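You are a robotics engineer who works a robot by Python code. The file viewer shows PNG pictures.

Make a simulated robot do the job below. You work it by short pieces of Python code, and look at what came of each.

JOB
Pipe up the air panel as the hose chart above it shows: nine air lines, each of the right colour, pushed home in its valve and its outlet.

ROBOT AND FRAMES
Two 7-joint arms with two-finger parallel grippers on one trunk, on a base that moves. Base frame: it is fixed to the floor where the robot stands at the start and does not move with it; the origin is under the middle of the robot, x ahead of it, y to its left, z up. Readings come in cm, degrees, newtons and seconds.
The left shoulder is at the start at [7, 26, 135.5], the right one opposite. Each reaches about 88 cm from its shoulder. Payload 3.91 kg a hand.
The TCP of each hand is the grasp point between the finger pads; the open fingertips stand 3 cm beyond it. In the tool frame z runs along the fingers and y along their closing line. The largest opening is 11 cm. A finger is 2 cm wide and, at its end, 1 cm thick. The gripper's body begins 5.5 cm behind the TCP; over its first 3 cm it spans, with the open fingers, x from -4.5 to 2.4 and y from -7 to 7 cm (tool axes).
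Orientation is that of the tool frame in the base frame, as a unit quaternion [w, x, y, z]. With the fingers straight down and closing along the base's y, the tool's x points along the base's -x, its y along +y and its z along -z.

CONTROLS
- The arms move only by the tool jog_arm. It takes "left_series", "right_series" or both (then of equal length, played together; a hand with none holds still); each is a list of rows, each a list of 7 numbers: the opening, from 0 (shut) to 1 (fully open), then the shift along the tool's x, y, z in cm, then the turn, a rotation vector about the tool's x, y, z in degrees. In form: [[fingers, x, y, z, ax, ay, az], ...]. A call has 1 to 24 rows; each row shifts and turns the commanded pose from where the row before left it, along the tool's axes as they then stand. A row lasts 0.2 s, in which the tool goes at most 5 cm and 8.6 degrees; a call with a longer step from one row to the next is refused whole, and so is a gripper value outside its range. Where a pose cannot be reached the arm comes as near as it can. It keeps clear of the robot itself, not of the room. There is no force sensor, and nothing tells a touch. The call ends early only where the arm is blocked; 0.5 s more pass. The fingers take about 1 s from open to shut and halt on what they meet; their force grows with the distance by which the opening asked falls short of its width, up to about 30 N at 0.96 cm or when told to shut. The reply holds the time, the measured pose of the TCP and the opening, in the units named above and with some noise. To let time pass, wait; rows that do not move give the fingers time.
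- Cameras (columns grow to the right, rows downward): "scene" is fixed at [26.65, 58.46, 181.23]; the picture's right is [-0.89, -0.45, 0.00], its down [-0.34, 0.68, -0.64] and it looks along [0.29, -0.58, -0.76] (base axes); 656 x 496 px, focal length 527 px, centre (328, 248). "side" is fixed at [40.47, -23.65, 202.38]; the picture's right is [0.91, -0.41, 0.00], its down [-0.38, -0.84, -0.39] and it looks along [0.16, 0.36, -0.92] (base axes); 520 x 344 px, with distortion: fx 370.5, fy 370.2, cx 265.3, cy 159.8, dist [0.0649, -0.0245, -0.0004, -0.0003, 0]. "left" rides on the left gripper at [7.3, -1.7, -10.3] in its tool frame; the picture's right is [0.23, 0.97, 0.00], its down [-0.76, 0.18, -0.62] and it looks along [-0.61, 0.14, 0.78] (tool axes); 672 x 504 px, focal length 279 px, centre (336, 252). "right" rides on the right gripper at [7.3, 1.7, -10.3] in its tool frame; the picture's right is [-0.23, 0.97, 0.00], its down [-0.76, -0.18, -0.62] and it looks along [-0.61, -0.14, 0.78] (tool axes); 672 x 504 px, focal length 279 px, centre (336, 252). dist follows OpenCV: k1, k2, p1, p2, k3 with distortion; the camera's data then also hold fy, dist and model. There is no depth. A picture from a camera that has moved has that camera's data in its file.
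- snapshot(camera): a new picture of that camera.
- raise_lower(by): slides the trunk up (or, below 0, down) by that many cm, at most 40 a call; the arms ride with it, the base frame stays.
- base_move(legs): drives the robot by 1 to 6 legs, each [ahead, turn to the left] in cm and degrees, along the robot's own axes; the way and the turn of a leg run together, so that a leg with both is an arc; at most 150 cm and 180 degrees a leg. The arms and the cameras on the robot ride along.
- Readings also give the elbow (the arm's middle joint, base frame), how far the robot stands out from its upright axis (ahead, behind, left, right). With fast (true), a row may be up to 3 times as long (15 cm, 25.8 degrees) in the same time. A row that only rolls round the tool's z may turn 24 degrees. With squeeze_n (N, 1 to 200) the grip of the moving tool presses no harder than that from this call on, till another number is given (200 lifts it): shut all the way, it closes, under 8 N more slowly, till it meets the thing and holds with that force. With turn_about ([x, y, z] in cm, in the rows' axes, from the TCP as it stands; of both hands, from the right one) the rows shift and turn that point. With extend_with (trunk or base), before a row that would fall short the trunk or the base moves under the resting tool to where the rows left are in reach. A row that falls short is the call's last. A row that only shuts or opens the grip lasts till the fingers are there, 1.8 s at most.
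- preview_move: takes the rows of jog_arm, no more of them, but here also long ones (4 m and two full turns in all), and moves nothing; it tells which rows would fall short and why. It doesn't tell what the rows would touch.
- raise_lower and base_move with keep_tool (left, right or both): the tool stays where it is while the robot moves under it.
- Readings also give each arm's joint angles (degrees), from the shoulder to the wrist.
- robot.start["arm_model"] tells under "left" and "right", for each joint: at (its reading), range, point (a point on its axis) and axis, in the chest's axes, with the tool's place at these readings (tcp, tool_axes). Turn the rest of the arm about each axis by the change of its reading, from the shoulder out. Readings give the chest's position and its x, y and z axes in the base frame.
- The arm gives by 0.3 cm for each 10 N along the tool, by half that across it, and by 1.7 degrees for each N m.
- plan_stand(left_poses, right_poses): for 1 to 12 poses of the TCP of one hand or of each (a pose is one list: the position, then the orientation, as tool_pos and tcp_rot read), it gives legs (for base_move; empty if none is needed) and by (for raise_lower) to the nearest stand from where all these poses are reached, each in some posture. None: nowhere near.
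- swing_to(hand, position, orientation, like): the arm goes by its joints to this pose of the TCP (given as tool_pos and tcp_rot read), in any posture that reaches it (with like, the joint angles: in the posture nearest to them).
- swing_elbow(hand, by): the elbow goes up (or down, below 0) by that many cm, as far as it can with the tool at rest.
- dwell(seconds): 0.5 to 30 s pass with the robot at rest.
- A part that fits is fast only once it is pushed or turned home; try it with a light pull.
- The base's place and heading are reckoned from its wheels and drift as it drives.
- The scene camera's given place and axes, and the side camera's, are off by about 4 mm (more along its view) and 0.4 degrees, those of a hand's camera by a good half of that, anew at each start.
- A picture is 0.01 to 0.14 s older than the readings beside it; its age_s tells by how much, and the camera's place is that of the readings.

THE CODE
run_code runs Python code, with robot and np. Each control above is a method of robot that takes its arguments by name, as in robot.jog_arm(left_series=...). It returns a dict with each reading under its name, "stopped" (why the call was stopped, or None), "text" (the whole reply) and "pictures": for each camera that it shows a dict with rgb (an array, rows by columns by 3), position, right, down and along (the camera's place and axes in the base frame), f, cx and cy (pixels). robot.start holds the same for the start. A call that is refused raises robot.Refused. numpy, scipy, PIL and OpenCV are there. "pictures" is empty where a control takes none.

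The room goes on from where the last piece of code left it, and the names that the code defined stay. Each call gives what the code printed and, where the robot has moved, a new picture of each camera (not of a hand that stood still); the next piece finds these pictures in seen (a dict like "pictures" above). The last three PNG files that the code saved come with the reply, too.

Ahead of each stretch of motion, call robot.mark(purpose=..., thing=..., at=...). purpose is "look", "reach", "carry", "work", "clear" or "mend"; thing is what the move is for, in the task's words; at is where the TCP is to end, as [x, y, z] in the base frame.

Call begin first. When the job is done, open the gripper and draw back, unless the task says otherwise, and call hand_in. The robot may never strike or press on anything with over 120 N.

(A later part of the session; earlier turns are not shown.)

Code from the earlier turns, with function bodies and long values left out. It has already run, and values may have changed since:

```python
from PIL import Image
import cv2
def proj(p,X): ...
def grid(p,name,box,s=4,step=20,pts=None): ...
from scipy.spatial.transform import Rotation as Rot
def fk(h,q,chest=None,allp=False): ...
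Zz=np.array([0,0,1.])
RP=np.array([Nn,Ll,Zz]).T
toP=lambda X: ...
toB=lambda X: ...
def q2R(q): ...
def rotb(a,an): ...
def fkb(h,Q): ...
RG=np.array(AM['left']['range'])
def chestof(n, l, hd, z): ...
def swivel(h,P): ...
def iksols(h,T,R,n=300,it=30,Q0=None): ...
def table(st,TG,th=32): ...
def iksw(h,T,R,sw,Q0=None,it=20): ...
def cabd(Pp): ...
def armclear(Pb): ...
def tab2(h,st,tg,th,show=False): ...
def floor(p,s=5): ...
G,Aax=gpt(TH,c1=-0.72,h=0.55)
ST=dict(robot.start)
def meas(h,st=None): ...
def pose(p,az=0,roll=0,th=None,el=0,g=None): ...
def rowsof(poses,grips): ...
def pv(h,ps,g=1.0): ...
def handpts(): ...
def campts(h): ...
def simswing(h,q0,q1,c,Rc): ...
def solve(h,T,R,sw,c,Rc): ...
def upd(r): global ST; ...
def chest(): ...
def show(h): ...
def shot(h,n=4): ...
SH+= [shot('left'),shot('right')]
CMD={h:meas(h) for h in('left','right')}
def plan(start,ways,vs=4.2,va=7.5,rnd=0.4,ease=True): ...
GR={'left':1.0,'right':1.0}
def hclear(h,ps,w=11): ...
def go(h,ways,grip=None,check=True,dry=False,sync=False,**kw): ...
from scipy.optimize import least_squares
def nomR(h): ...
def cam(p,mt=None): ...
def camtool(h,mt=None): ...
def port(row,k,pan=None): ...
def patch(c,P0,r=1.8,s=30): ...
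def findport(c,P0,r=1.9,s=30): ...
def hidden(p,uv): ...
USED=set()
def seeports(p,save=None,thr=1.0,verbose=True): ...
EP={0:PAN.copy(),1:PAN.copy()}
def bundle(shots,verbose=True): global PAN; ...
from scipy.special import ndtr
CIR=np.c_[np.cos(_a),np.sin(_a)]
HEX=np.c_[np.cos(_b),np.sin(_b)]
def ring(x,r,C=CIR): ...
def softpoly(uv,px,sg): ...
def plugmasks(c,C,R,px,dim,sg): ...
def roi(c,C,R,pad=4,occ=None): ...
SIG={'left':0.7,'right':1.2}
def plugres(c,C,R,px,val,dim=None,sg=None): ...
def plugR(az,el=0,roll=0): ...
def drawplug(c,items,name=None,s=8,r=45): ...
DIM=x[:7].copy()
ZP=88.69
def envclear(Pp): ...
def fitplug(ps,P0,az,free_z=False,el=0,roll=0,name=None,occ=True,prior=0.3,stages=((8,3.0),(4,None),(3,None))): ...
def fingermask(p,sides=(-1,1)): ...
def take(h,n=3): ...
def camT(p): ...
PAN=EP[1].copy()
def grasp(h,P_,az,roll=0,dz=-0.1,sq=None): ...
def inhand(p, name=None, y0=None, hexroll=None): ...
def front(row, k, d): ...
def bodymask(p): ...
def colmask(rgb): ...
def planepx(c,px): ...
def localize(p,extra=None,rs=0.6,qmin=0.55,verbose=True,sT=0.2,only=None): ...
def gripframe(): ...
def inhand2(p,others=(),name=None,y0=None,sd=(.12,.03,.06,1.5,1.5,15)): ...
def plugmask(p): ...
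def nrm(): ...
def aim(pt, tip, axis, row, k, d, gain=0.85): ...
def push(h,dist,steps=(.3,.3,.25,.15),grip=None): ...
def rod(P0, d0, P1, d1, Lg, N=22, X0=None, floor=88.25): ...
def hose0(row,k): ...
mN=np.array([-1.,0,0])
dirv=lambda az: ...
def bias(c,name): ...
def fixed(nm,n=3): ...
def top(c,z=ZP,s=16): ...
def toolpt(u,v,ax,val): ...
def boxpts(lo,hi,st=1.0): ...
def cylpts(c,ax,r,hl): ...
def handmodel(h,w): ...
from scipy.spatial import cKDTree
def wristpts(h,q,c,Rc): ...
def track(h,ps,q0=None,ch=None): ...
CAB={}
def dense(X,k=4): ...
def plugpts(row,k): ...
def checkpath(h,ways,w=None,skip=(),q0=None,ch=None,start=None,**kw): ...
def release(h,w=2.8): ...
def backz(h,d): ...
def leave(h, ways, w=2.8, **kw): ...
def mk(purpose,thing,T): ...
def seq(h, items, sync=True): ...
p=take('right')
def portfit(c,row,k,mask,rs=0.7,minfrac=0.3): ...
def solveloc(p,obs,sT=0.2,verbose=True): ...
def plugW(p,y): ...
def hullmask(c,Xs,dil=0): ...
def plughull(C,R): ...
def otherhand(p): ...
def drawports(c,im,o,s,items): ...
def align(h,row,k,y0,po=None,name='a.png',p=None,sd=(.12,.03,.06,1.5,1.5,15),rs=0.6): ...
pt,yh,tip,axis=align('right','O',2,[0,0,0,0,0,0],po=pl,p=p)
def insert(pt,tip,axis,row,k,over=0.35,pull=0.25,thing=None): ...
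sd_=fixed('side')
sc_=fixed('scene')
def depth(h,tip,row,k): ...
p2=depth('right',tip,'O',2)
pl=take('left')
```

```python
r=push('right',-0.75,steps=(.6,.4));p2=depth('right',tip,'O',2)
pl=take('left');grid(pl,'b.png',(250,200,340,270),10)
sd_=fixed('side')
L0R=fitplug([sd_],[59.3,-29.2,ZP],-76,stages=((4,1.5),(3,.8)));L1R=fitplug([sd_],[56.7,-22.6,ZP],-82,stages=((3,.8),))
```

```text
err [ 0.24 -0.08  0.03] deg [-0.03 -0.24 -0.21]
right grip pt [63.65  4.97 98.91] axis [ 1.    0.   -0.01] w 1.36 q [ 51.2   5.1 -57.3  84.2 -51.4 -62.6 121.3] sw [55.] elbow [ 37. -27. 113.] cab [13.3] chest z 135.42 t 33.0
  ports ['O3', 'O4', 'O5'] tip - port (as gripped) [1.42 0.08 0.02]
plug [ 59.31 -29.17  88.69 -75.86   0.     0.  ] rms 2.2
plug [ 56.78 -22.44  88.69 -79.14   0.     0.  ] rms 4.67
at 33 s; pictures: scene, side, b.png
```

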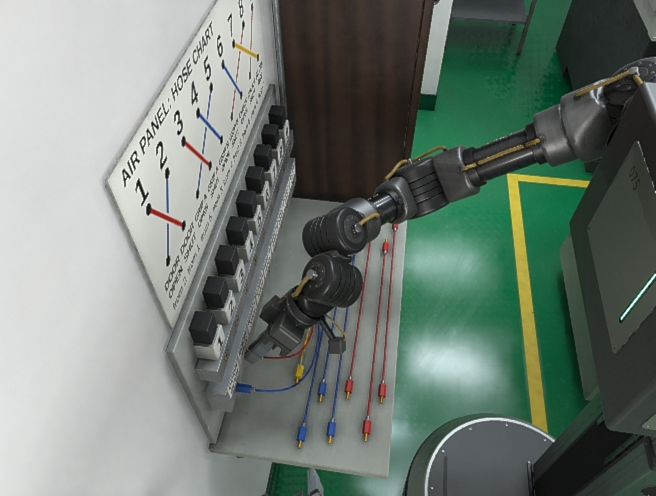

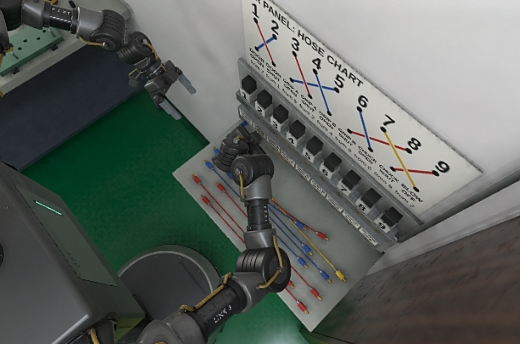

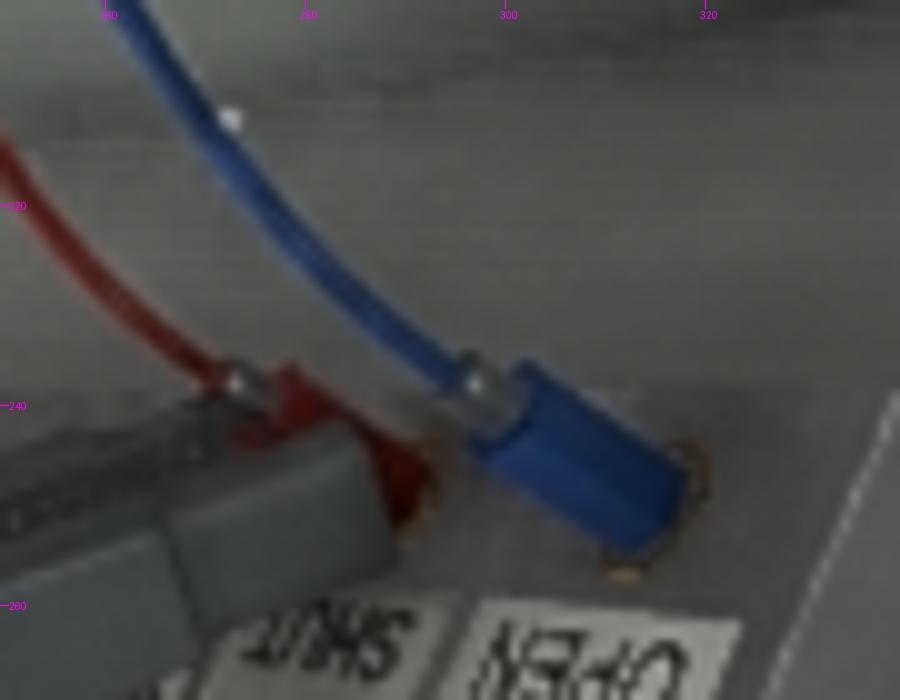

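```python
CAB['L1']=rod(hose0('O',1),mN,L1R[:3]-1.9*dirv(L1R[3]),-dirv(L1R[3]),11)
CAB['L0']=rod(hose0('O',2),mN,L0R[:3]-1.9*dirv(L0R[3]),-dirv(L0R[3]),11)
def simleg(h,start,q,ways,ch):
    ps,_=plan(start,ways,vs=5,va=9);Q=track(h,ps,q,ch);mg=np.minimum(Q-RG[:,0],RG[:,1]-Q);mg[:,3]=np.minimum(Q[:,3]-15,144-Q[:,3])
    t,r,P,A=fkb(h,Q);err=np.abs(t@ch[1].T+ch[0]-np.array([T for T,R in ps])).max();i=np.unravel_index(mg.argmin(),mg.shape)
    cl=min(envclear(toP(np.concatenate(wristpts(h,q_,*ch)))).min() for q_ in Q[::2])
    jump=np.abs(np.diff(np.r_[[q],Q],axis=0)).max()
    return ps[-1],Q[-1],'%d(j%d)%s c%.0f sw%d d%d'%(mg.min(),i[1]+1,' ERR' if err>.3 else '',cl,swivel(h,P[-1:])[0],jump)
def turned(ps_,ch0,ch1):
    D=ch1[1]@ch0[1].T;return ch1[0]+D@(ps_[0]-ch0[0]),D@ps_[1]
ch0=chest();LP=pose((46,20,112),-50,15)
s0,q0,txt=simleg('left',meas('left'),ST['left_joint angles'],[LP],ch0);print(txt)
for hd,z in[(-12,135.5),(-12,141),(-18,135.5),(-18,141),(-24,141)]:
  for roll in(15,35,50):
    ch=chestof(0.2,0,hd,z);s=turned(s0,ch0,ch);q=q0;out=[]
    for ways in([pose((55,-22,100),-70,5),pose(L0R[:3],L0R[3])],
                [pose((56,-24,96),-70,3),pose((52,-6,108),-35,roll/2),pose(front('V',1,2)-[2,1,0],0,roll),pose(front('V',1,-1.4),0,roll)],
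                [pose((57,10,116),-5,roll),pose((50,-8,112),-50,10),pose((55,-21,97),-78),pose(L1R[:3],L1R[3])],
                [pose((55,-19,96),-70,3),pose((52,-8,107),-35,roll/2),pose(front('V',2,2)-[2,1,0],0,roll),pose(front('V',2,-1.4),0,roll)]):
        s,q,txt=simleg('left',s,q,ways,ch);out.append(txt)
    print(hd,z,roll,' | '.join(out))
```

```text
13(j4) c13 sw112 d8
-12 135.5 15 9(j2) c5 sw123 d16 | 0(j7) ERR c6 sw90 d18 | 0(j5) ERR c3 sw55 d20 | 0(j5) ERR c4 sw90 d25
-12 135.5 35 9(j2) c5 sw123 d16 | 4(j7) c6 sw108 d16 | 0(j7) c6 sw112 d13 | 0(j7) c6 sw94 d16
-12 135.5 50 9(j2) c5 sw123 d16 | 13(j4) c6 sw103 d16 | 10(j4) c6 sw114 d12 | 15(j4) c6 sw98 d12
-12 141 15 1(j2) c5 sw144 d21 | 0(j7) ERR c5 sw82 d22 | 0(j5) ERR c5 sw48 d22 | 0(j5) ERR c5 sw84 d29
-12 141 35 1(j2) c5 sw144 d21 | 11(j2) c5 sw102 d23 | 11(j7) c6 sw107 d13 | 11(j7) c6 sw95 d13
-12 141 50 1(j2) c5 sw144 d21 | 11(j2) c5 sw100 d23 | 13(j4) c5 sw108 d12 | 20(j4) c6 sw91 d14
-18 135.5 15 14(j4) c5 sw121 d13 | 0(j7) ERR c5 sw110 d38 | 0(j7) ERR c5 sw139 d47 | 0(j7) ERR c6 sw92 d34
-18 135.5 35 14(j4) c5 sw121 d13 | 4(j7) c5 sw108 d14 | 0(j7) c5 sw111 d13 | 0(j7) ERR c5 sw106 d12
-18 135.5 50 14(j4) c5 sw121 d13 | 9(j4) c5 sw105 d13 | 5(j4) c5 sw112 d13 | 10(j4) c6 sw99 d11
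-18 141 15 14(j4) c5 sw121 d16 | 0(j7) ERR c6 sw92 d16 | 0(j7) ERR c4 sw79 d18 | 0(j5) ERR c4 sw86 d22
-18 141 35 14(j4) c5 sw121 d16 | 11(j4) c6 sw109 d17 | 6(j4) c5 sw112 d13 | 9(j7) c6 sw103 d12
-18 141 50 14(j4) c5 sw121 d16 | 14(j4) c6 sw107 d16 | 9(j4) c5 sw112 d12 | 15(j4) c6 sw100 d13
-24 141 15 15(j4) c5 sw119 d14 | 0(j7) ERR c5 sw131 d18 | 0(j7) ERR c5 sw135 d10 | 0(j7) ERR c5 sw88 d21
-24 141 35 15(j4) c5 sw119 d14 | 7(j4) c5 sw110 d14 | 2(j4) c5 sw110 d13 | 9(j4) c5 sw105 d11
-24 141 50 15(j4) c5 sw119 d14 | 10(j4) c5 sw111 d14 | 5(j4) c5 sw110 d13 | 11(j4) c5 sw103 d12
at 33 s; pictures: none, as the robot has not moved
```

```python
def both(wl,wr,gl=None,gr=None,open_first=None):
    rows={};pl_={}
    for h,ways,g in(('left',wl,gl),('right',wr,gr)):
        if h!=open_first: CMD[h]=meas(h)
        pl_[h],_=plan(CMD[h],ways);GR[h]=GR[h] if g is None else g/11
    n=max(len(v) for v in pl_.values())
    for h,ways in(('left',wl),('right',wr)):
        if len(pl_[h])<n:
            f=(len(pl_[h])-1)/(n-1);cand,_=plan(CMD[h],ways,vs=4.2*f*1.02+.02,va=7.5*f*1.02+.04)
            if len(cand)<=n: pl_[h]=cand
        rows[h]=rowsof([CMD[h]]+pl_[h],[GR[h]]*len(pl_[h]));rows[h]+=[[GR[h],0,0,0,0,0,0]]*(n-len(rows[h]))
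        if open_first: rows[h]=[[GR[h],0,0,0,0,0,0]]+rows[h]
    for i in range(0,len(rows['left']),24):
        r=upd(robot.jog_arm(left_series=rows['left'][i:i+24],right_series=rows['right'][i:i+24]))
        if r.get('stopped'): print(r['text']);break
    for h in rows: CMD[h]=pl_[h][-1];print('err',toP(meas(h)[0]-CMD[h][0]));show(h)
    return r
wr=[backz('right',5),pose((48,-6,110),15,-15),pose((33,-20,112),40,-10)];wl=[LP]
checkpath('right',wr,w=2.8,skip=('L0',('O',2)));checkpath('left',wl,w=2.8)
print(pv('right',wr),pv('left',wl))
mk('clear','red air line, outlet DOOR SHUT',wr[-1][0])
r=both(wl,wr,2.8,2.8,open_first='right')
pr=take('right');pl=take('left');SH+=[pr,pl]
grid(pl,'a.png',(100,0,560,300),3)
```

```text
env-fing     [ 1.5  4.   6.7  9.4 12.1 14.8 17.5 20.2 22.  22.4 23.  22.9]
   env-elbow    [13.9 14.8 10.2  7.8  5.3  2.7  0.  -1.4 -1.9  0.9  6.8 10.4]
  rows 12 margin [24  1  0  0  0  0  0  0  0  0  0  0] j [5 5 5 5 5 5 7 4 4 4 4 3] q end [ 130.   62. -147.  144.  -28.  -29.  124.] sw [122.]
  rows 5 margin [22 23 24 16 13] j [3 3 4 4 4] q end [ 111.   60. -121.  131.  -33.   -0.  113.] sw [112.]
right hand would fall short: row 2, 3 (row 2: joint 5, 7 at its end (1 is at the shoulder); short by 10.0 cm and 9.0 degrees; the last pose is in reach with the trunk moved by -30.0 cm; with extend_with the robot looks for a place from which the rows are in reach) every row is in reach
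err [ 5.25  4.53 -7.07]
left grip pt [ 51.09  24.48 104.93] axis [ 0.57 -0.82  0.  ] w 2.85 q [ 101.2   58.4 -124.2  111.8  -27.1   11.7   93.6] sw [117.] elbow [ 29.  57. 138.] cab [79.] chest z 135.34 t 35.6
err [21.35 19.68 -6.02]
right grip pt [ 54.93  -0.81 106.06] axis [0.99 0.13 0.  ] w 2.74 q [ 70.6  15.4 -74.5 113.1 -83.9 -50.4 173. ] sw [84.] elbow [ 42. -34. 124.] cab [6.6] chest z 135.34 t 35.6
at 36 s; pictures: scene, right, left, side, a.png
```

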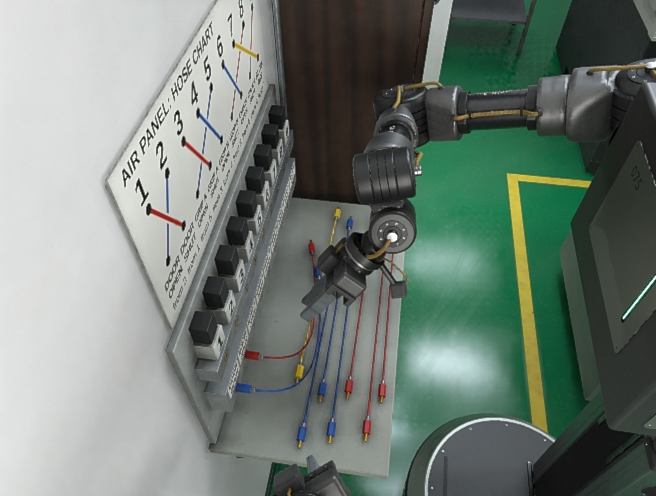

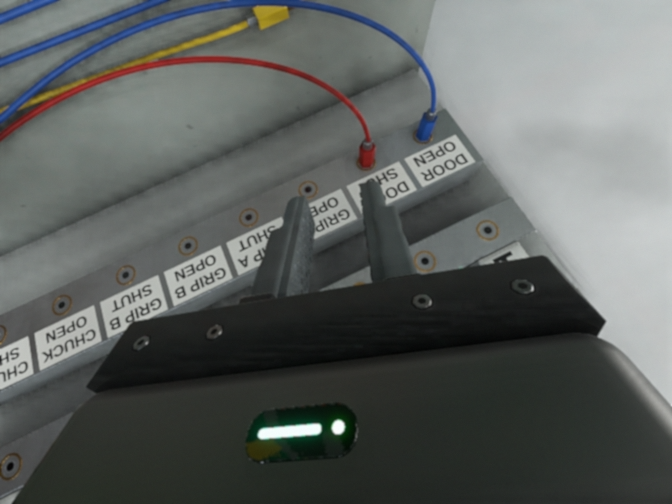

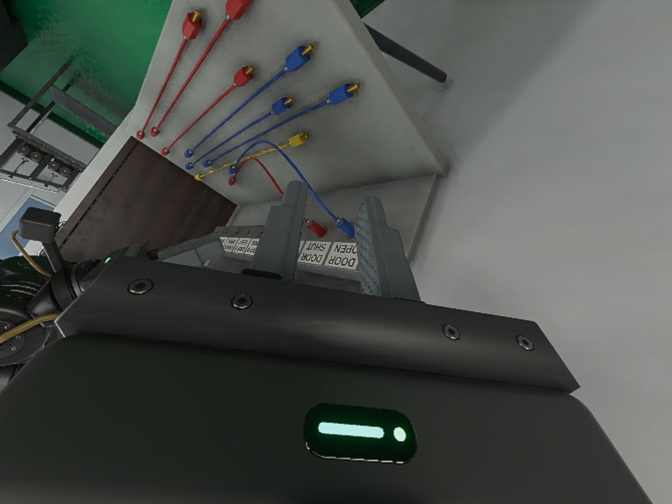

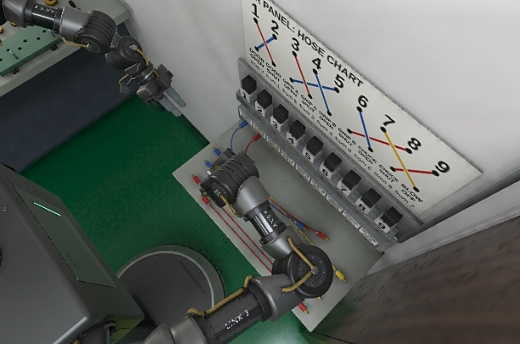

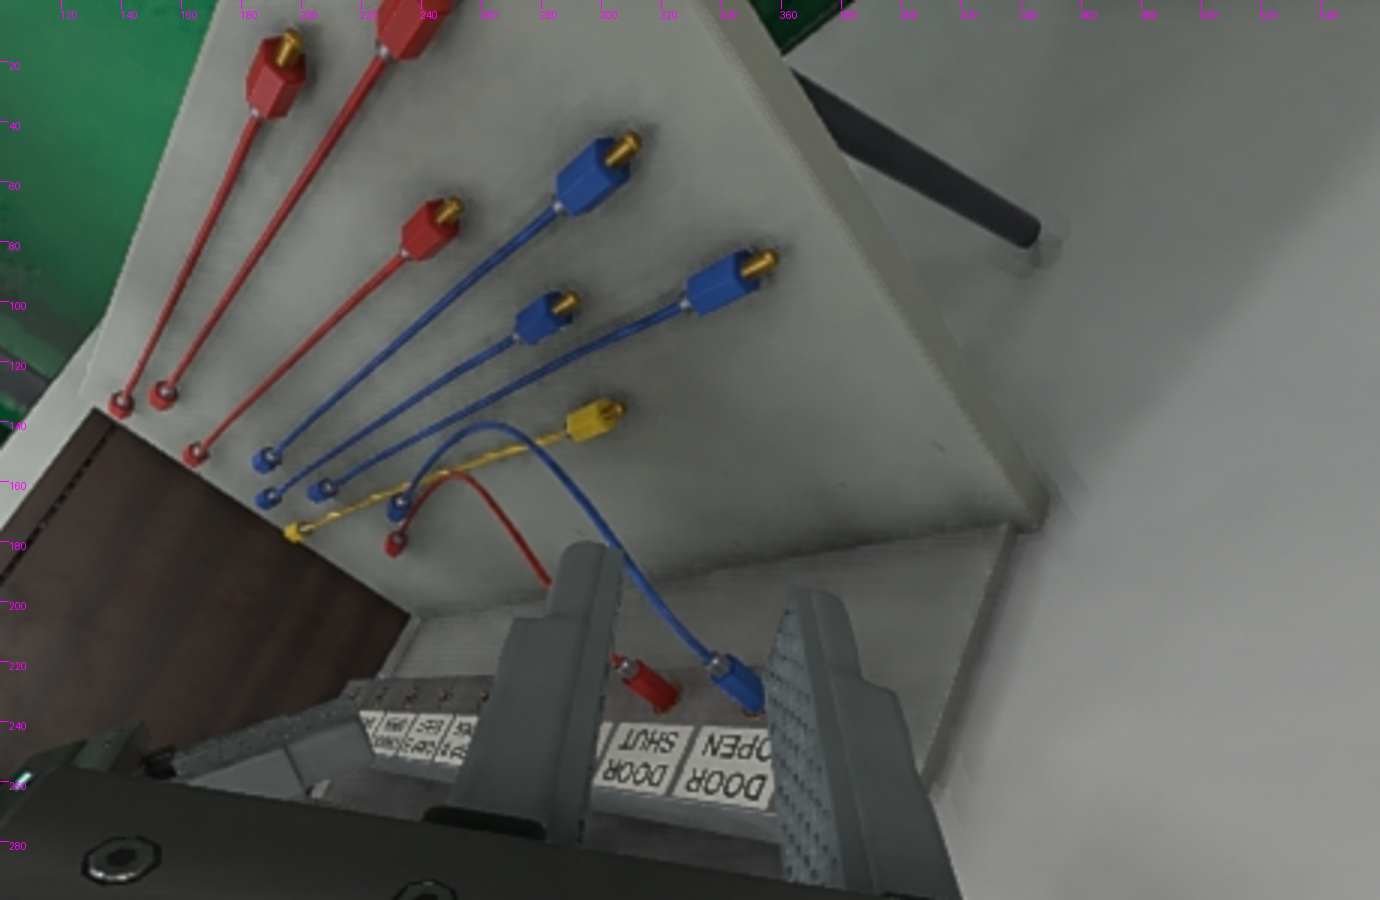

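```python
for wr in([pose((49,-3,104),40,-15),pose((36,-8,98),75,-5),pose((28,-12,90),85,0)],[pose((50,-1,103),45,-15),pose((34,-6,97),80,-5),pose((27,-8,92),85,0)]):
    checkpath('right',wr,w=2.8);print(pv('right',wr))
pq=localize(pr);
SHB=[q for q in SH if q.get('ports') and q is not pl];bundle(SHB)
```

```text
env-elbow    [ 7.   4.8  3.1  1.8  1.   0.8  1.3  2.3  3.7  6.5 10.5 14.8 16.8]
  rows 13 margin [ 1  2  4  4  5  6  6  7  7  8 11 11 12] j [5 5 5 5 5 5 5 5 5 5 4 4 4] q end [ 13.  43. -43. 132. -67. -30.  52.] sw [68.]
every row is in reach
   env-elbow    [ 7.2  5.5  4.3  3.4  2.7  2.   1.9  1.8  2.6  3.8  6.5 10.6 12.7]
  rows 13 margin [1 3 4 6 6 7 7 7 7 8 9 8 8] j [5 5 5 5 5 5 5 5 5 5 5 4 4] q end [ 20.  38. -51. 136. -72. -36.  64.] sw [64.]
every row is in reach
  O3 [-0. -0.] q0.96 v0.78;  O4 [ 0. -0.] q0.93 v1.00;  O5 [0.09 0.01] q0.96 v1.00;  O6 [0.15 0.02] q0.92 v1.00;  O7 [0.23 0.04] q0.89 v1.00;  V1 [-0.02 -0.11] q0.96 v1.00;  V2 [-0.01 -0.11] q0.98 v0.59;  V8 [ 0.3  -0.08] q0.82 v0.95;
  right dT [-0.12  0.03  0.12] sd [0.02 0.03 0.03] dR [ 0.    0.1  -0.22] px 0.3
right 0 6 rms 0.06 [ 0.    0.   -0.   -0.01 -0.01 -0.  ]
left 1.6 4 rms 0.09 [ 0.01  0.01  0.01  0.01 -0.02  0.05]
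right 1.6 10 rms 0.12 [ 0.01  0.03 -0.02  0.06  0.01  0.08]
left 4.5 4 rms 0.06 [-0.    0.   -0.01  0.01  0.02 -0.01]
right 9.8 3 rms 0.06 [ 0.01 -0.03  0.   -0.05 -0.02 -0.03]
left 9.8 4 rms 0.05 [ 0.    0.01 -0.01  0.01  0.02  0.01]
right 35.6 8 rms 0.13 [-0.03 -0.01  0.04  0.02  0.01 -0.06]
mount [-0.04  0.13 -0.04  0.05  0.26  0.02  0.    0.01 -0.16 -0.07 -0.09 -0.11] sd [0.05 0.05 0.06 0.11 0.12 0.12 0.04 0.04 0.06 0.09 0.12 0.08 0.04 0.01 0.02 0.12 0.14 0.2  0.06 0.06 0.12]
{0: [64.775, -13.65, 98.992, 0.477, 6.178, 10.95], 1: [64.938, -13.415, 98.992, 0.582, 6.178, 10.95]}
at 36 s; pictures: scene, side
```

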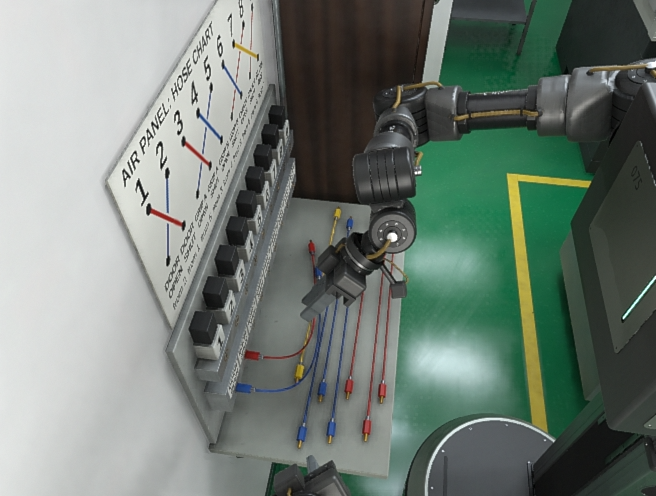

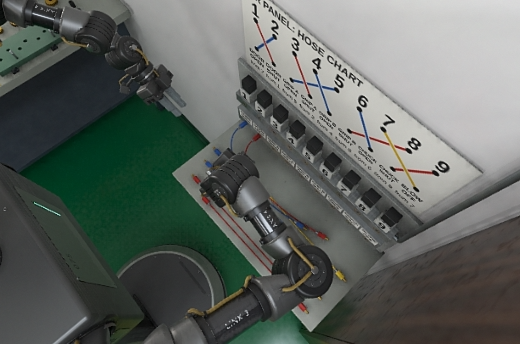

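```python
def sweep(qs,hd0,hd1,z=None):
    c,Rc=chest();out=[]
    for hd in np.linspace(hd0,hd1,8):
        ch=(c,Rot.from_euler('z',hd+18,degrees=True).as_matrix());row=[]
        for h,q in qs.items():
            T,R=fk(h,q,ch);X=toP(np.r_[T+np.concatenate(list(handmodel(h,2.8).values()))@R.T,np.concatenate(wristpts(h,q,*ch))])
            d=envclear(X).min()
            for C in CAB.values(): d=min(d,cKDTree(dense(C)).query(X)[0].min())
            row.append(round(d,1))
        out.append(row)
    print('  sweep',list(qs),np.array(out).T.tolist())
for wr in([pose((49,3,101),45,-10),pose((36,3,96),70,0),pose((29,0,88),80,0)],[pose((49,4,100),45,-5),pose((35,5,95),65,0),pose((29,3,86),70,0)]):
    q,e=checkpath('right',wr,w=2.8);print(pv('right',wr));sweep({'right':q},0,-36)
ql,e=checkpath('left',[LP],w=2.8);sweep({'left':ql},0,-15)
```

```text
rows 13 margin [ 1  3  4  5  6  7  7  7  8  9 13 18 21] j [5 5 5 5 5 5 5 5 5 5 5 5 4] q end [ 19.  26. -58. 123. -63. -47.  57.] sw [47.]
every row is in reach
  sweep ['right'] [[6.4, 6.5, 6.9, 7.5, 8.3, 9.4, 10.7, 12.2]]
  rows 13 margin [ 1  2  3  5  6  7  7  7  8 11 19 23 24] j [5 5 5 5 5 5 5 5 5 5 5 4 4] q end [ 14.  22. -62. 120. -45. -57.  48.] sw [36.]
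every row is in reach
  sweep ['right'] [[6.3, 6.2, 6.3, 6.7, 7.3, 8.2, 9.3, 10.7]]
  rows 4 margin [23 22 16 14] j [3 4 4 4] q end [ 110.   60. -121.  130.  -33.    0.  113.] sw [112.]
  sweep ['left'] [[17.3, 16.0, 15.0, 14.1, 12.6, 11.4, 10.5, 9.9]]
at 36 s; pictures: scene, side
```

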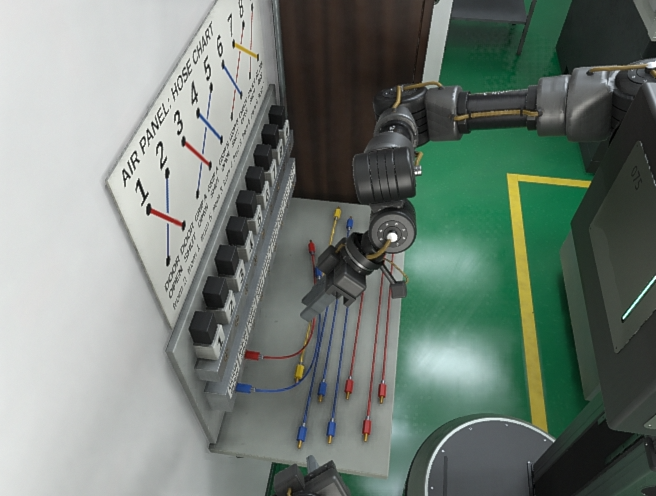

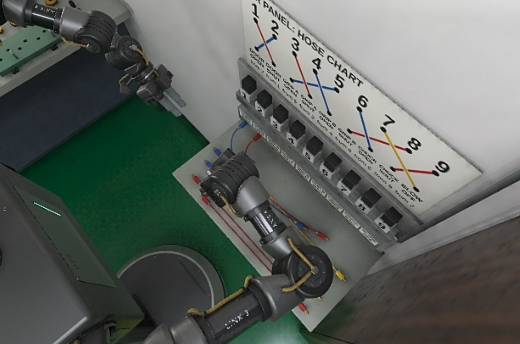

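```python
def ok(h,ways,start=None):
    ps,_=plan(start or meas(h),ways);k=int(np.ceil(len(ps)/24));sub=ps[::-1][::k][::-1]
    t=robot.preview_move(**{h+'_series':rowsof([start or meas(h)]+sub,[1.]*len(sub))})['text']
    if 'every row' not in t: print(t)
    return 'every row' in t
wr=[pose((49,3,101),45,-10),pose((36,3,96),70,0),pose((29,0,88),80,0)];wl=[pose((47,20,111),-52,15)]
assert ok('right',wr) and ok('left',wl)
mk('clear','right hand, to its waiting place',wr[-1][0])
r=both(wl,wr)
mk('reach','red air line, free end',pose(L0R[:3],L0R[3])[0])
r=upd(robot.base_move(legs=[[0,-15]]));print(ST['robot x, y, heading']);show('left');show('right')
EPN=2;EP[2]=PAN.copy()
pl=take('left');pq=localize(pl,sT=.5);SH.append(pl)
```

```text
err [ 0.1  -0.03  0.01]
left grip pt [ 47.1   19.97 111.01] axis [ 0.62 -0.79 -0.  ] w 2.85 q [ 107.7   58.9 -120.   126.8  -32.6    2.1  109.1] sw [113.] elbow [ 28.  57. 141.] cab [74.4] chest z 135.49 t 38.6
err [-0.17 -0.23  0.33]
right grip pt [28.82 -0.25 88.32] axis [ 0.17  0.98 -0.01] w 2.74 q [ 40.3  30.7 -89.  124.5 -39.5 -44.7  63.5] sw [72.] elbow [ 29. -43. 110.] cab [3.8] chest z 135.49 t 38.6
[-0.35, -0.08, 2.6]
left grip pt [ 50.51   6.87 111.03] axis [ 0.39 -0.92 -0.  ] w 2.85 q [ 107.6   58.9 -119.8  126.7  -32.7    2.2  109.1] sw [112.] elbow [ 42.  47. 141.] cab [62.1] chest z 135.44 t 40.6
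right grip pt [27.63 -7.66 88.09] axis [ 0.43  0.9  -0.01] w 2.74 q [ 40.3  30.7 -88.9 124.6 -39.4 -44.7  63.5] sw [72.] elbow [ 17. -49. 110.] cab [13.9] chest z 135.44 t 40.6
  O3 [-0.65 -0.35] q0.90 v1.00;  O4 [-0.74 -0.35] q0.85 v0.92;  O6 [-0.9  -0.39] q0.60 v1.00;  V1 [-0.49 -0.18] q0.87 v1.00;  V2 [-0.55 -0.19] q0.89 v1.00;  V5 [-0.78 -0.22] q0.63 v0.90;  V6 [-0.85 -0.22] q0.68 v0.85;
  left dT [0.21 0.38 0.08] sd [0.06 0.02 0.03] dR [-0.03 -0.1   0.03] px 0.09
at 41 s; pictures: scene, right, left, side
```

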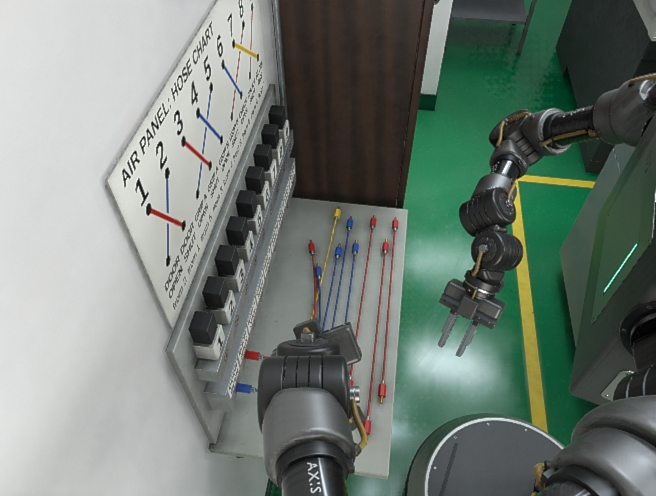

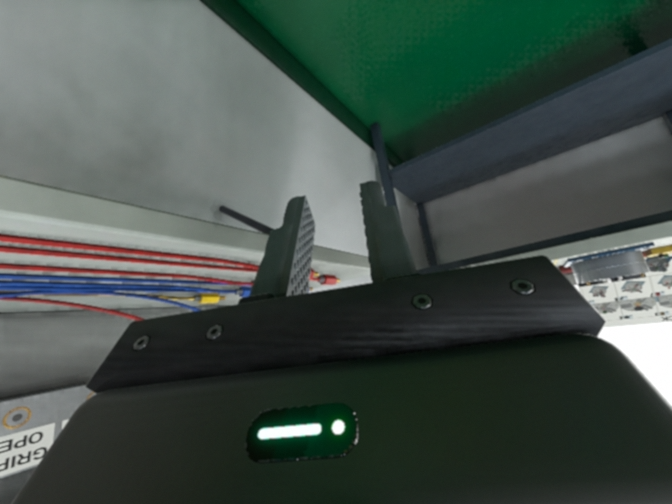

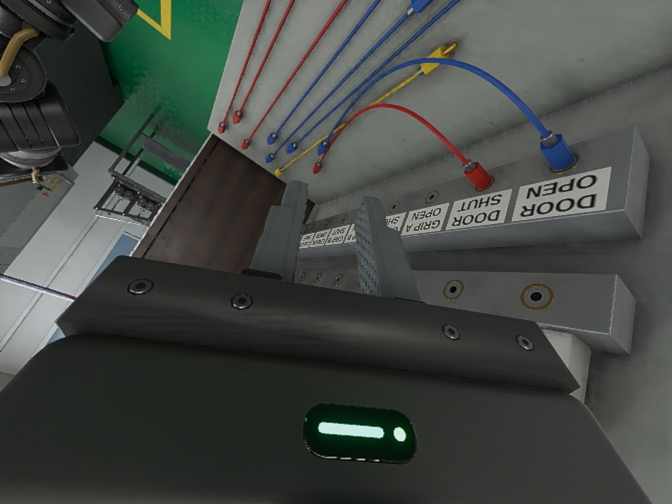

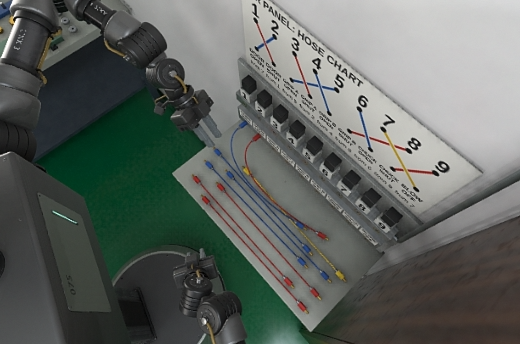

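```python
OFFB=np.zeros(3)
def meas(h,st=None):
    st=st or ST;return np.array(st[h+'_tool_pos'],float)+OFFB,q2R(st[h+'_tcp_rot'])
def chest(): return np.array(ST['chest position'],float)+OFFB,np.array(ST['chest axes'],float).T
def reanchor(p,pt):
    global OFFB
    d=pt['T']-p['T'];d[2]=0;OFFB=OFFB+d;print('OFF',toP(OFFB))
reanchor(pl,pq)
def seat(pt,row,k,name=None):
    c=cam(pt);best=None;oc=bodymask(pt)
    for r0 in(0,20,40):
        y=np.array([0.05,r0,0,0]);mk_=lambda y:(toB(port(row,k)+[0,y[2],y[3]])-nrm()*(DIM[0]/2+y[0]),plugR(PAN[3],0,y[1]))
        for pad in(4,3):
            ro=roi(c,*mk_(y),pad,oc);s=least_squares(lambda v:np.r_[plugres(c,*mk_(v),*ro),v[2:]*300],y,loss='soft_l1',f_scale=5,x_scale=[1,40,1,1],max_nfev=25);y=s.x
        if best is None or s.cost/len(s.fun)<best[0]: best=(s.cost/len(s.fun),y)
    y=best[1];print('  seat %s%d gap %.2f'%(row,k,y[0]),y[1:],'cost %.1f'%best[0]);im=drawplug(c,[mk_(y)],s=6,r=35);drawports(c,im,(proj(c,mk_(y)[0])-35).round(),6,[(row,k)]);return im
Image.fromarray(np.hstack([seat(pq,'O',1),seat(pq,'O',2)])).save('a.png')
y=fitplug([pq],L0R[:3],L0R[3],stages=((3,None),))
wl=[pose((53,-14,104),-70,8),pose(L0R[:3]+[-.3,0,2.3],L0R[3],0)]
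checkpath('left',wl,w=2.8);print(ok('left',wl))
```

```text
OFF [0.21 0.38 0.  ]
  seat O1 gap -0.34 [22.47 -0.18 -0.42] cost 4.7
  seat O2 gap -0.10 [22.94 -0.07 -0.12] cost 5.2
plug [ 59.37 -28.77  88.69 -74.65   0.     0.  ] rms 1.98
  rows 12 margin [18 20 23 27 30 30 30 30 29 26 20 17] j [4 4 4 4 3 3 3 3 3 2 2 2] q end [  78.   -6. -122.   54.  -21.    2.   99.] sw [121.]
True
at 41 s; pictures: scene, side, a.png
```

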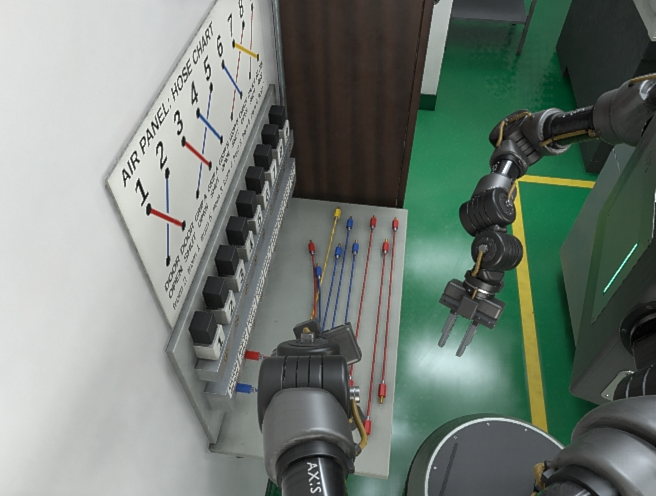

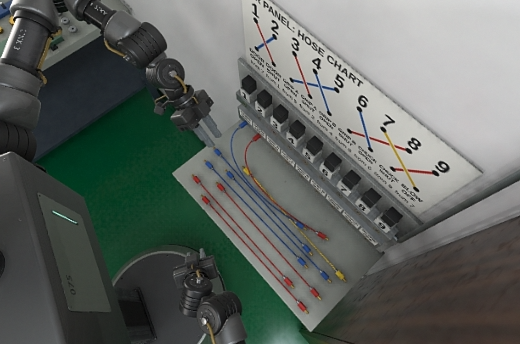

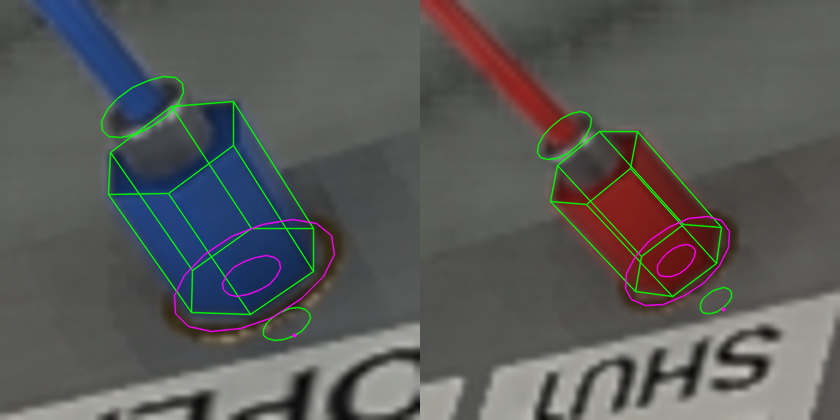

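```python
def seat(pt,row,k,name=None):
    c=cam(pt);best=None;oc=bodymask(pt)
    for r0 in(0,20,40):
        y=np.array([0.05,r0]);mk_=lambda y:(toB(port(row,k))-nrm()*(DIM[0]/2+y[0]),plugR(PAN[3],0,y[1]))
        for pad in(4,3):
            ro=roi(c,*mk_(y),pad,oc);s=least_squares(lambda v:plugres(c,*mk_(v),*ro),y,loss='soft_l1',f_scale=5,x_scale=[1,40],max_nfev=25);y=s.x
        if best is None or s.cost/len(s.fun)<best[0]: best=(s.cost/len(s.fun),y)
    y=best[1];print('  seat %s%d gap %.2f'%(row,k,y[0]),y[1:],'cost %.1f'%best[0]);im=drawplug(c,[mk_(y)],s=6,r=35);drawports(c,im,(proj(c,mk_(y)[0])-35).round(),6,[(row,k)]);return im
seat(pq,'O',1);seat(pq,'O',2)
wl=[pose((53,-14,104),-70,8),pose([59.2,-28.9,ZP+2.2],-75,0)]
r=go('left',wl,sync=True)
p=take('left');y=fitplug([p],[59.35,-29,ZP],-75.5,name='a.png');y3=fitplug([p],[53.1,-28.9,ZP],-90.6);y3=fitplug([p],[55,-40.7,ZP],-92)
```

```text
seat O1 gap 0.09 [18.92] cost 5.3
  seat O2 gap 0.01 [25.71] cost 5.7
err [ 0.14 -0.12  0.1 ] deg [-0.12  0.14 -0.04]
left grip pt [ 59.33 -29.02  90.99] axis [ 0.26 -0.97  0.  ] w 2.85 q [  77.4   -6.1 -119.9   53.8  -21.7    1.4   97.7] sw [119.] elbow [ 47.   7. 126.] cab [25.] chest z 135.54 t 43.7
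plug [ 59.44 -28.8   88.69 -74.36   0.     0.  ] rms 3.66
plug [ 53.36 -28.67  88.69 -90.23   0.     0.  ] rms 3.51
plug [ 55.3  -40.27  88.69 -91.71   0.     0.  ] rms 4.64
at 44 s; pictures: scene, left, side, a.png
```

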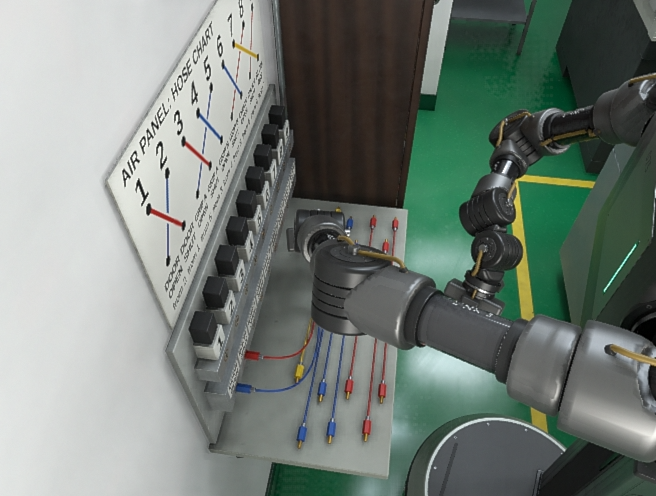

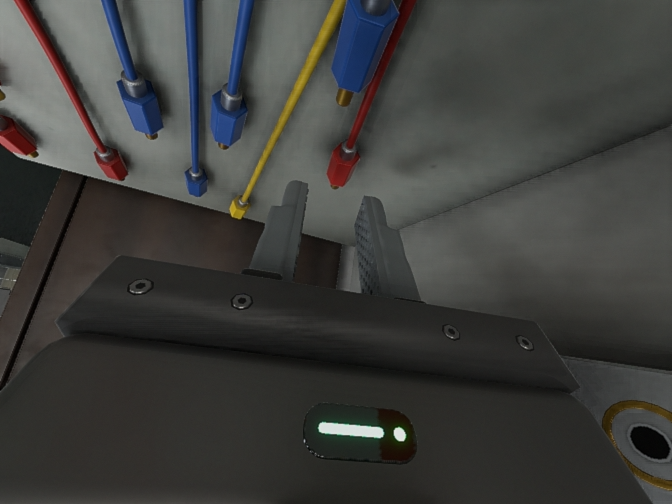

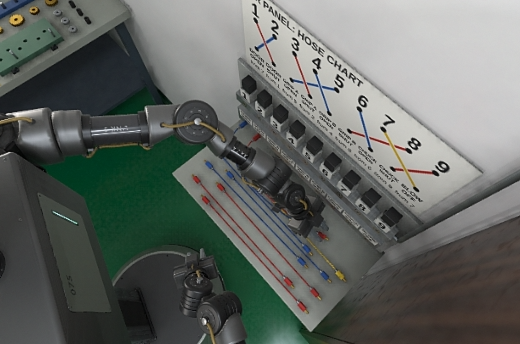

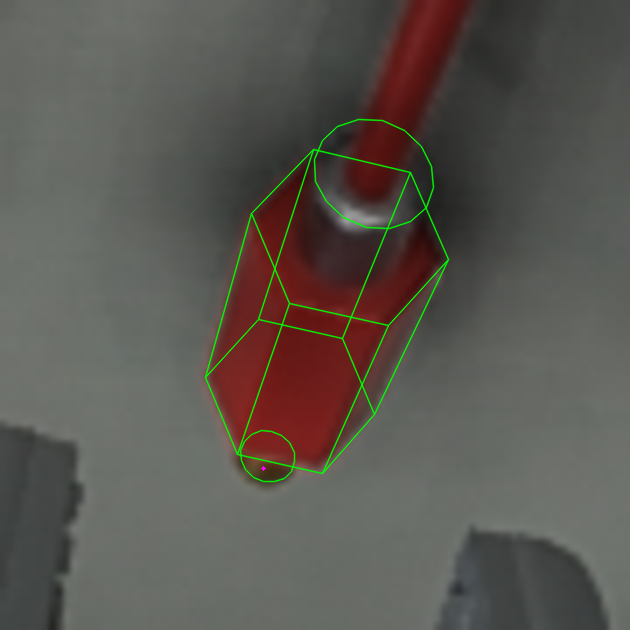

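```python
def pick(h,y,adv=0.15,dz=-0.14,roll=0,el=0):
    P_=np.array(y[:3])+adv*dirv(y[3])+[0,0,dz];a=pose(P_,y[3],roll,el=el);w=GR[h]*11
    r=seq(h,[(a,w,2),(None,w,1),(None,0,1)]);p=take(h);yh,tip,axis=inhand2(p,name='a.png',sd=(.15,.03,.08,3,3,15));return yh
checkpath('left',[pose(y[:3],y[3])],w=2.8,skip=('L0',))
yh=pick('left',y)
wl=[pose((56,-24,96),-70,3),pose((52,-6,108),-35,25),pose(front('V',1,2)-[2,1,0],0,50),pose(front('V',1,1.0),PAN[3],52)]
checkpath('left',wl,skip=('L0',));print(ok('left',wl))
for s in[(52,-6,108,-35),(57,10,110,0),(62.6,11.3,110,0)]:
    d=-dirv(s[3]);X=rod(hose0('O',2),mN,np.array(s[:3])+1.9*d,d,11);print(s,X[::3].round().tolist())
```

```text
env-fing     [0.1]
   env-hous     [1.5]
  rows 1 margin [16] j [2] q end [  75.   -7. -121.   50.  -20.    2.   97.] sw [119.]
err [ 0.    0.12 -0.05] deg [ 0.08  0.04 -0.19]
left grip pt [ 59.47 -28.82  88.5 ] axis [ 0.27 -0.96 -0.  ] w 1.34 q [  74.9   -7.5 -122.9   49.8  -18.7    2.7   98. ] sw [121.] elbow [ 46.   7. 124.] cab [25.2] chest z 135.62 t 45.4
  in hand [ 0.24 -0.   -0.05 -0.77  1.33  0.75] rms 2.75 tip(grip fr) [ 2.84 -0.04  0.01] tip(panel) [ 60.19 -31.57  88.5 ]
  rows 16 margin [19 24 29 32 33 35 29 23 19 15 13 12 12 11 14 17] j [2 2 2 3 3 3 4 4 4 4 4 4 4 4 4 4] q end [  80.   69. -107.  127.   -4.  -31.  149.] sw [104.]
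True
(52, -6, 108, -35) [[62.0, 5.0, 99.0], [57.0, 5.0, 98.0], [52.0, 6.0, 95.0], [47.0, 5.0, 95.0], [43.0, 3.0, 97.0], [42.0, 1.0, 102.0], [45.0, -2.0, 106.0], [49.0, -4.0, 108.0]]
(57, 10, 110, 0) [[62.0, 5.0, 99.0], [57.0, 5.0, 98.0], [52.0, 5.0, 96.0], [47.0, 7.0, 96.0], [44.0, 9.0, 100.0], [45.0, 10.0, 104.0], [48.0, 10.0, 108.0], [53.0, 10.0, 110.0]]
(62.6, 11.3, 110, 0) [[62.0, 5.0, 99.0], [56.0, 5.0, 98.0], [51.0, 6.0, 96.0], [47.0, 9.0, 98.0], [46.0, 11.0, 102.0], [49.0, 12.0, 106.0], [54.0, 12.0, 109.0], [59.0, 11.0, 110.0]]
at 45 s; pictures: scene, left, side, a.png
```

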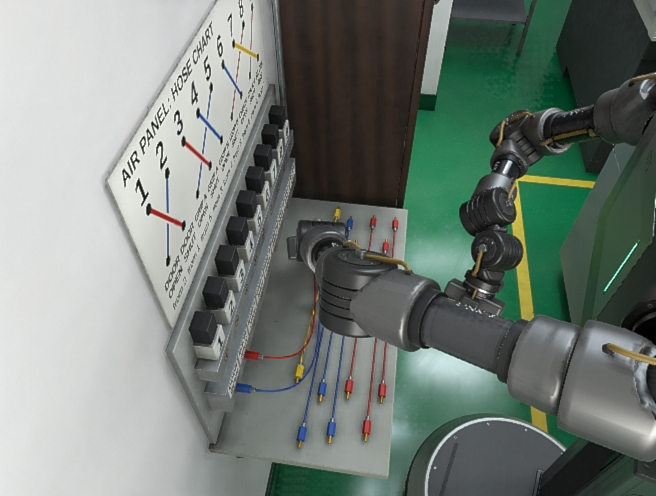

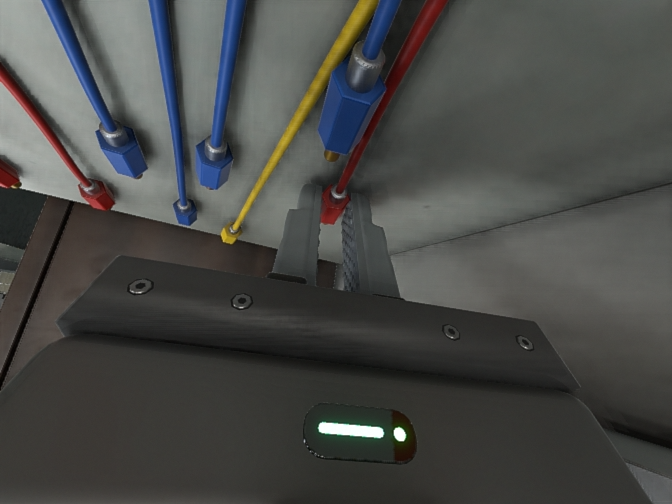

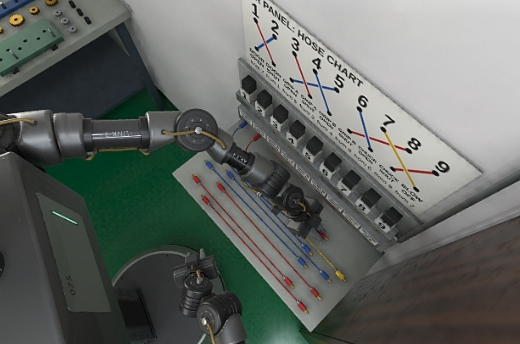

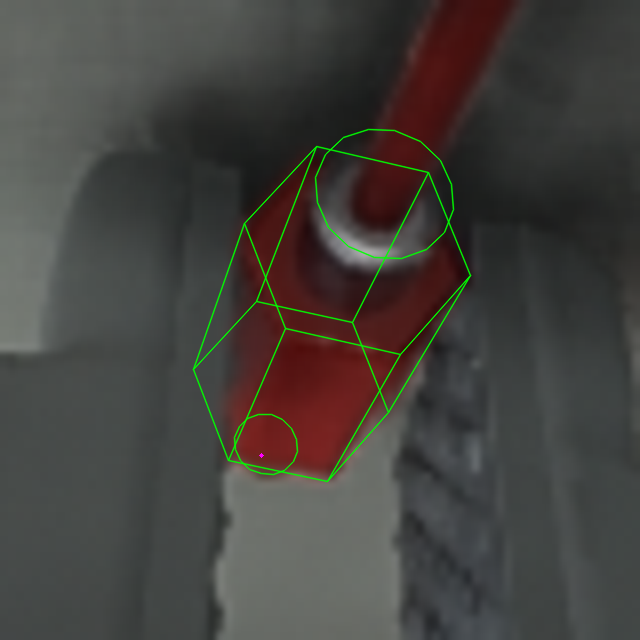

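```python
wl=[pose((56.5,-24,96),-70,3),pose((53,-6,108),-35,25),pose(front('V',1,2)-[1.5,1,0],0,50),pose(front('V',1,1.25),PAN[3],52)]
mk('carry','red air line to valve 1',pose(front('V',1,-1.4),PAN[3],52)[0])
r=go('left',wl,sync=True)
pt,yh,tip,axis=align('left','V',1,[.15,0,0,0,0,0])
```

```text
err [-0.08  0.37 -0.27] deg [-0.27 -0.33 -0.04]
left grip pt [ 60.76  11.62 109.69] axis [1.   0.01 0.01] w 1.34 q [  77.7   69.7 -105.   127.6   -3.3  -31.4  147.9] sw [103.] elbow [ 38.  52. 132.] cab [66.1] chest z 135.55 t 49.0
  in hand [ 0.22 -0.01 -0.01 -0.62  1.15  1.34] rms 2.61 tip(grip fr) [ 2.82 -0.04  0.04] tip(panel) [ 63.24  11.44 109.89]
  target port [-0.  0.] q0.89 v0.16
  left ['O3', 'V2', 'V3', 'V4', 'V1'] dT [-0.35 -0.22  0.12] sd [0.05 0.02 0.02] dR [ 0.14 -0.02 -0.01] px 0.15
  tip - port [-1.45  0.14 -0.06] axis [57.27  1.06  1.59]
at 49 s; pictures: scene, left, side, a.png
```

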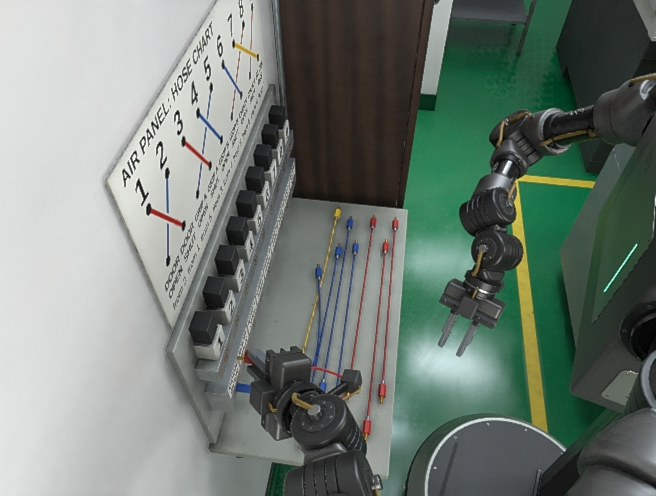

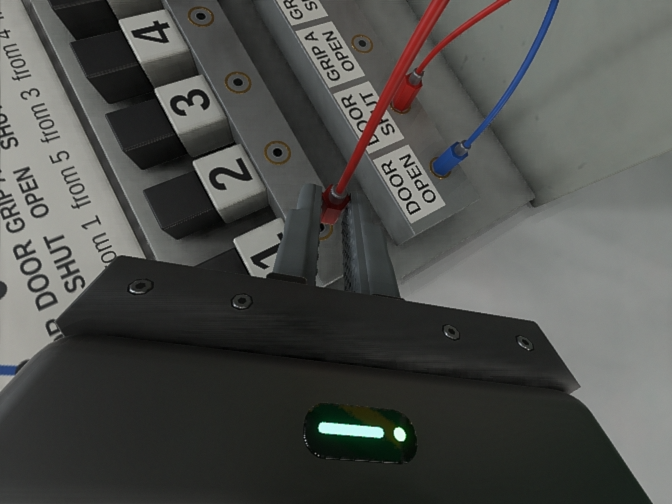

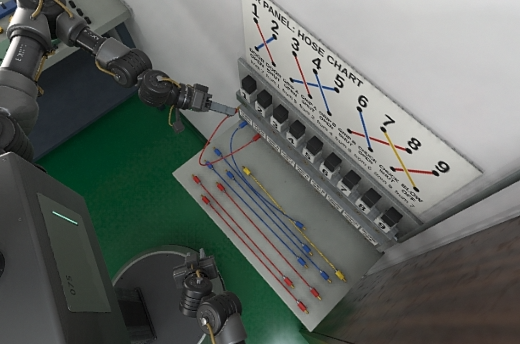

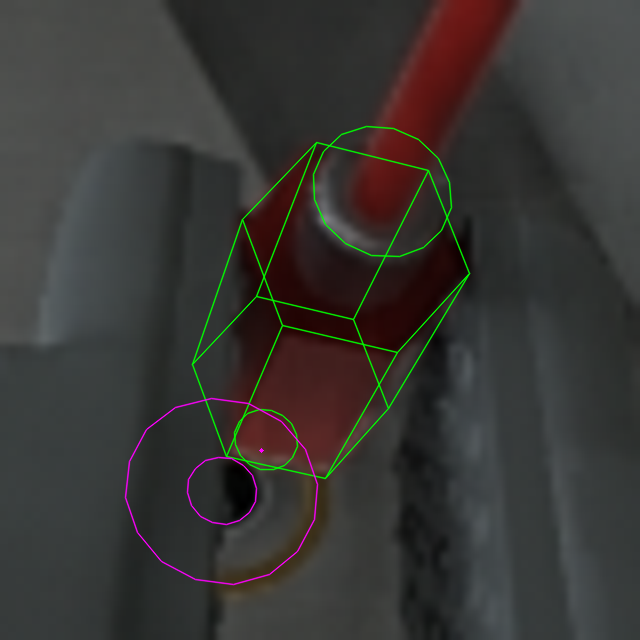

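```python
def insert(pt,tip,axis,row,k,thing,deep=1.85):
    h=pt['h'];a=aim(pt,tip,axis,row,k,0.35,gain=0.7);n=nrm();at=lambda d:(a[0]+(0.35+d)*n,a[1])
    mk('work',thing,at(1.35)[0]);USED.add((row,k))
    seq(h,[(a,0,2),(at(0.1),0,1),(at(deep),0,3)]);lag=-(meas(h)[0]-CMD[h][0])@n
    p2=depth(h,tip,row,k);d=toP(p2['T']+p2['R']@tip)-port(row,k)
    if d[0]<1.15 or lag<0.15 or lag>0.8: print('  NOT PULLED: depth',d,'lag',lag);return p2
    T0=meas(h)[0];push(h,-(lag+0.33),steps=(.6,.4));mv=(meas(h)[0]-T0)@n
    print('  lag %.2f; under the pull the hand moved %.2f'%(lag,mv),'HELD' if mv>-0.13 else 'LOOSE');return depth(h,tip,row,k)
p2=insert(pt,tip,axis,'V',1,'red air line into valve 1');inhand2(p2,y0=yh,name='a.png')
sd_=fixed('side');Image.fromarray(top(sd_)).save('b.png')
```

```text
err [-1.55 -0.37  0.32] deg [ 0.55  1.11 -1.05]
left grip pt [ 62.45  11.12 110.08] axis [ 1.   -0.01 -0.03] w 1.34 q [  81.9   67.6 -106.   122.5   -8.7  -25.7  153.1] sw [104.] elbow [ 39.  51. 133.] cab [66.1] chest z 135.57 t 50.7
  ports ['O3', 'V2', 'V3'] tip - port (as gripped) [ 0.22 -0.22  0.06]
  NOT PULLED: depth [ 0.22 -0.22  0.06] lag 1.5498128177122827
  in hand [ 0.28 -0.   -0.04 -0.56  1.48  0.36] rms 2.52 tip(grip fr) [ 2.89 -0.03  0.02] tip(panel) [ 64.97  11.07 109.99]
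at 51 s; pictures: scene, right, left, side, a.png, b.png
```

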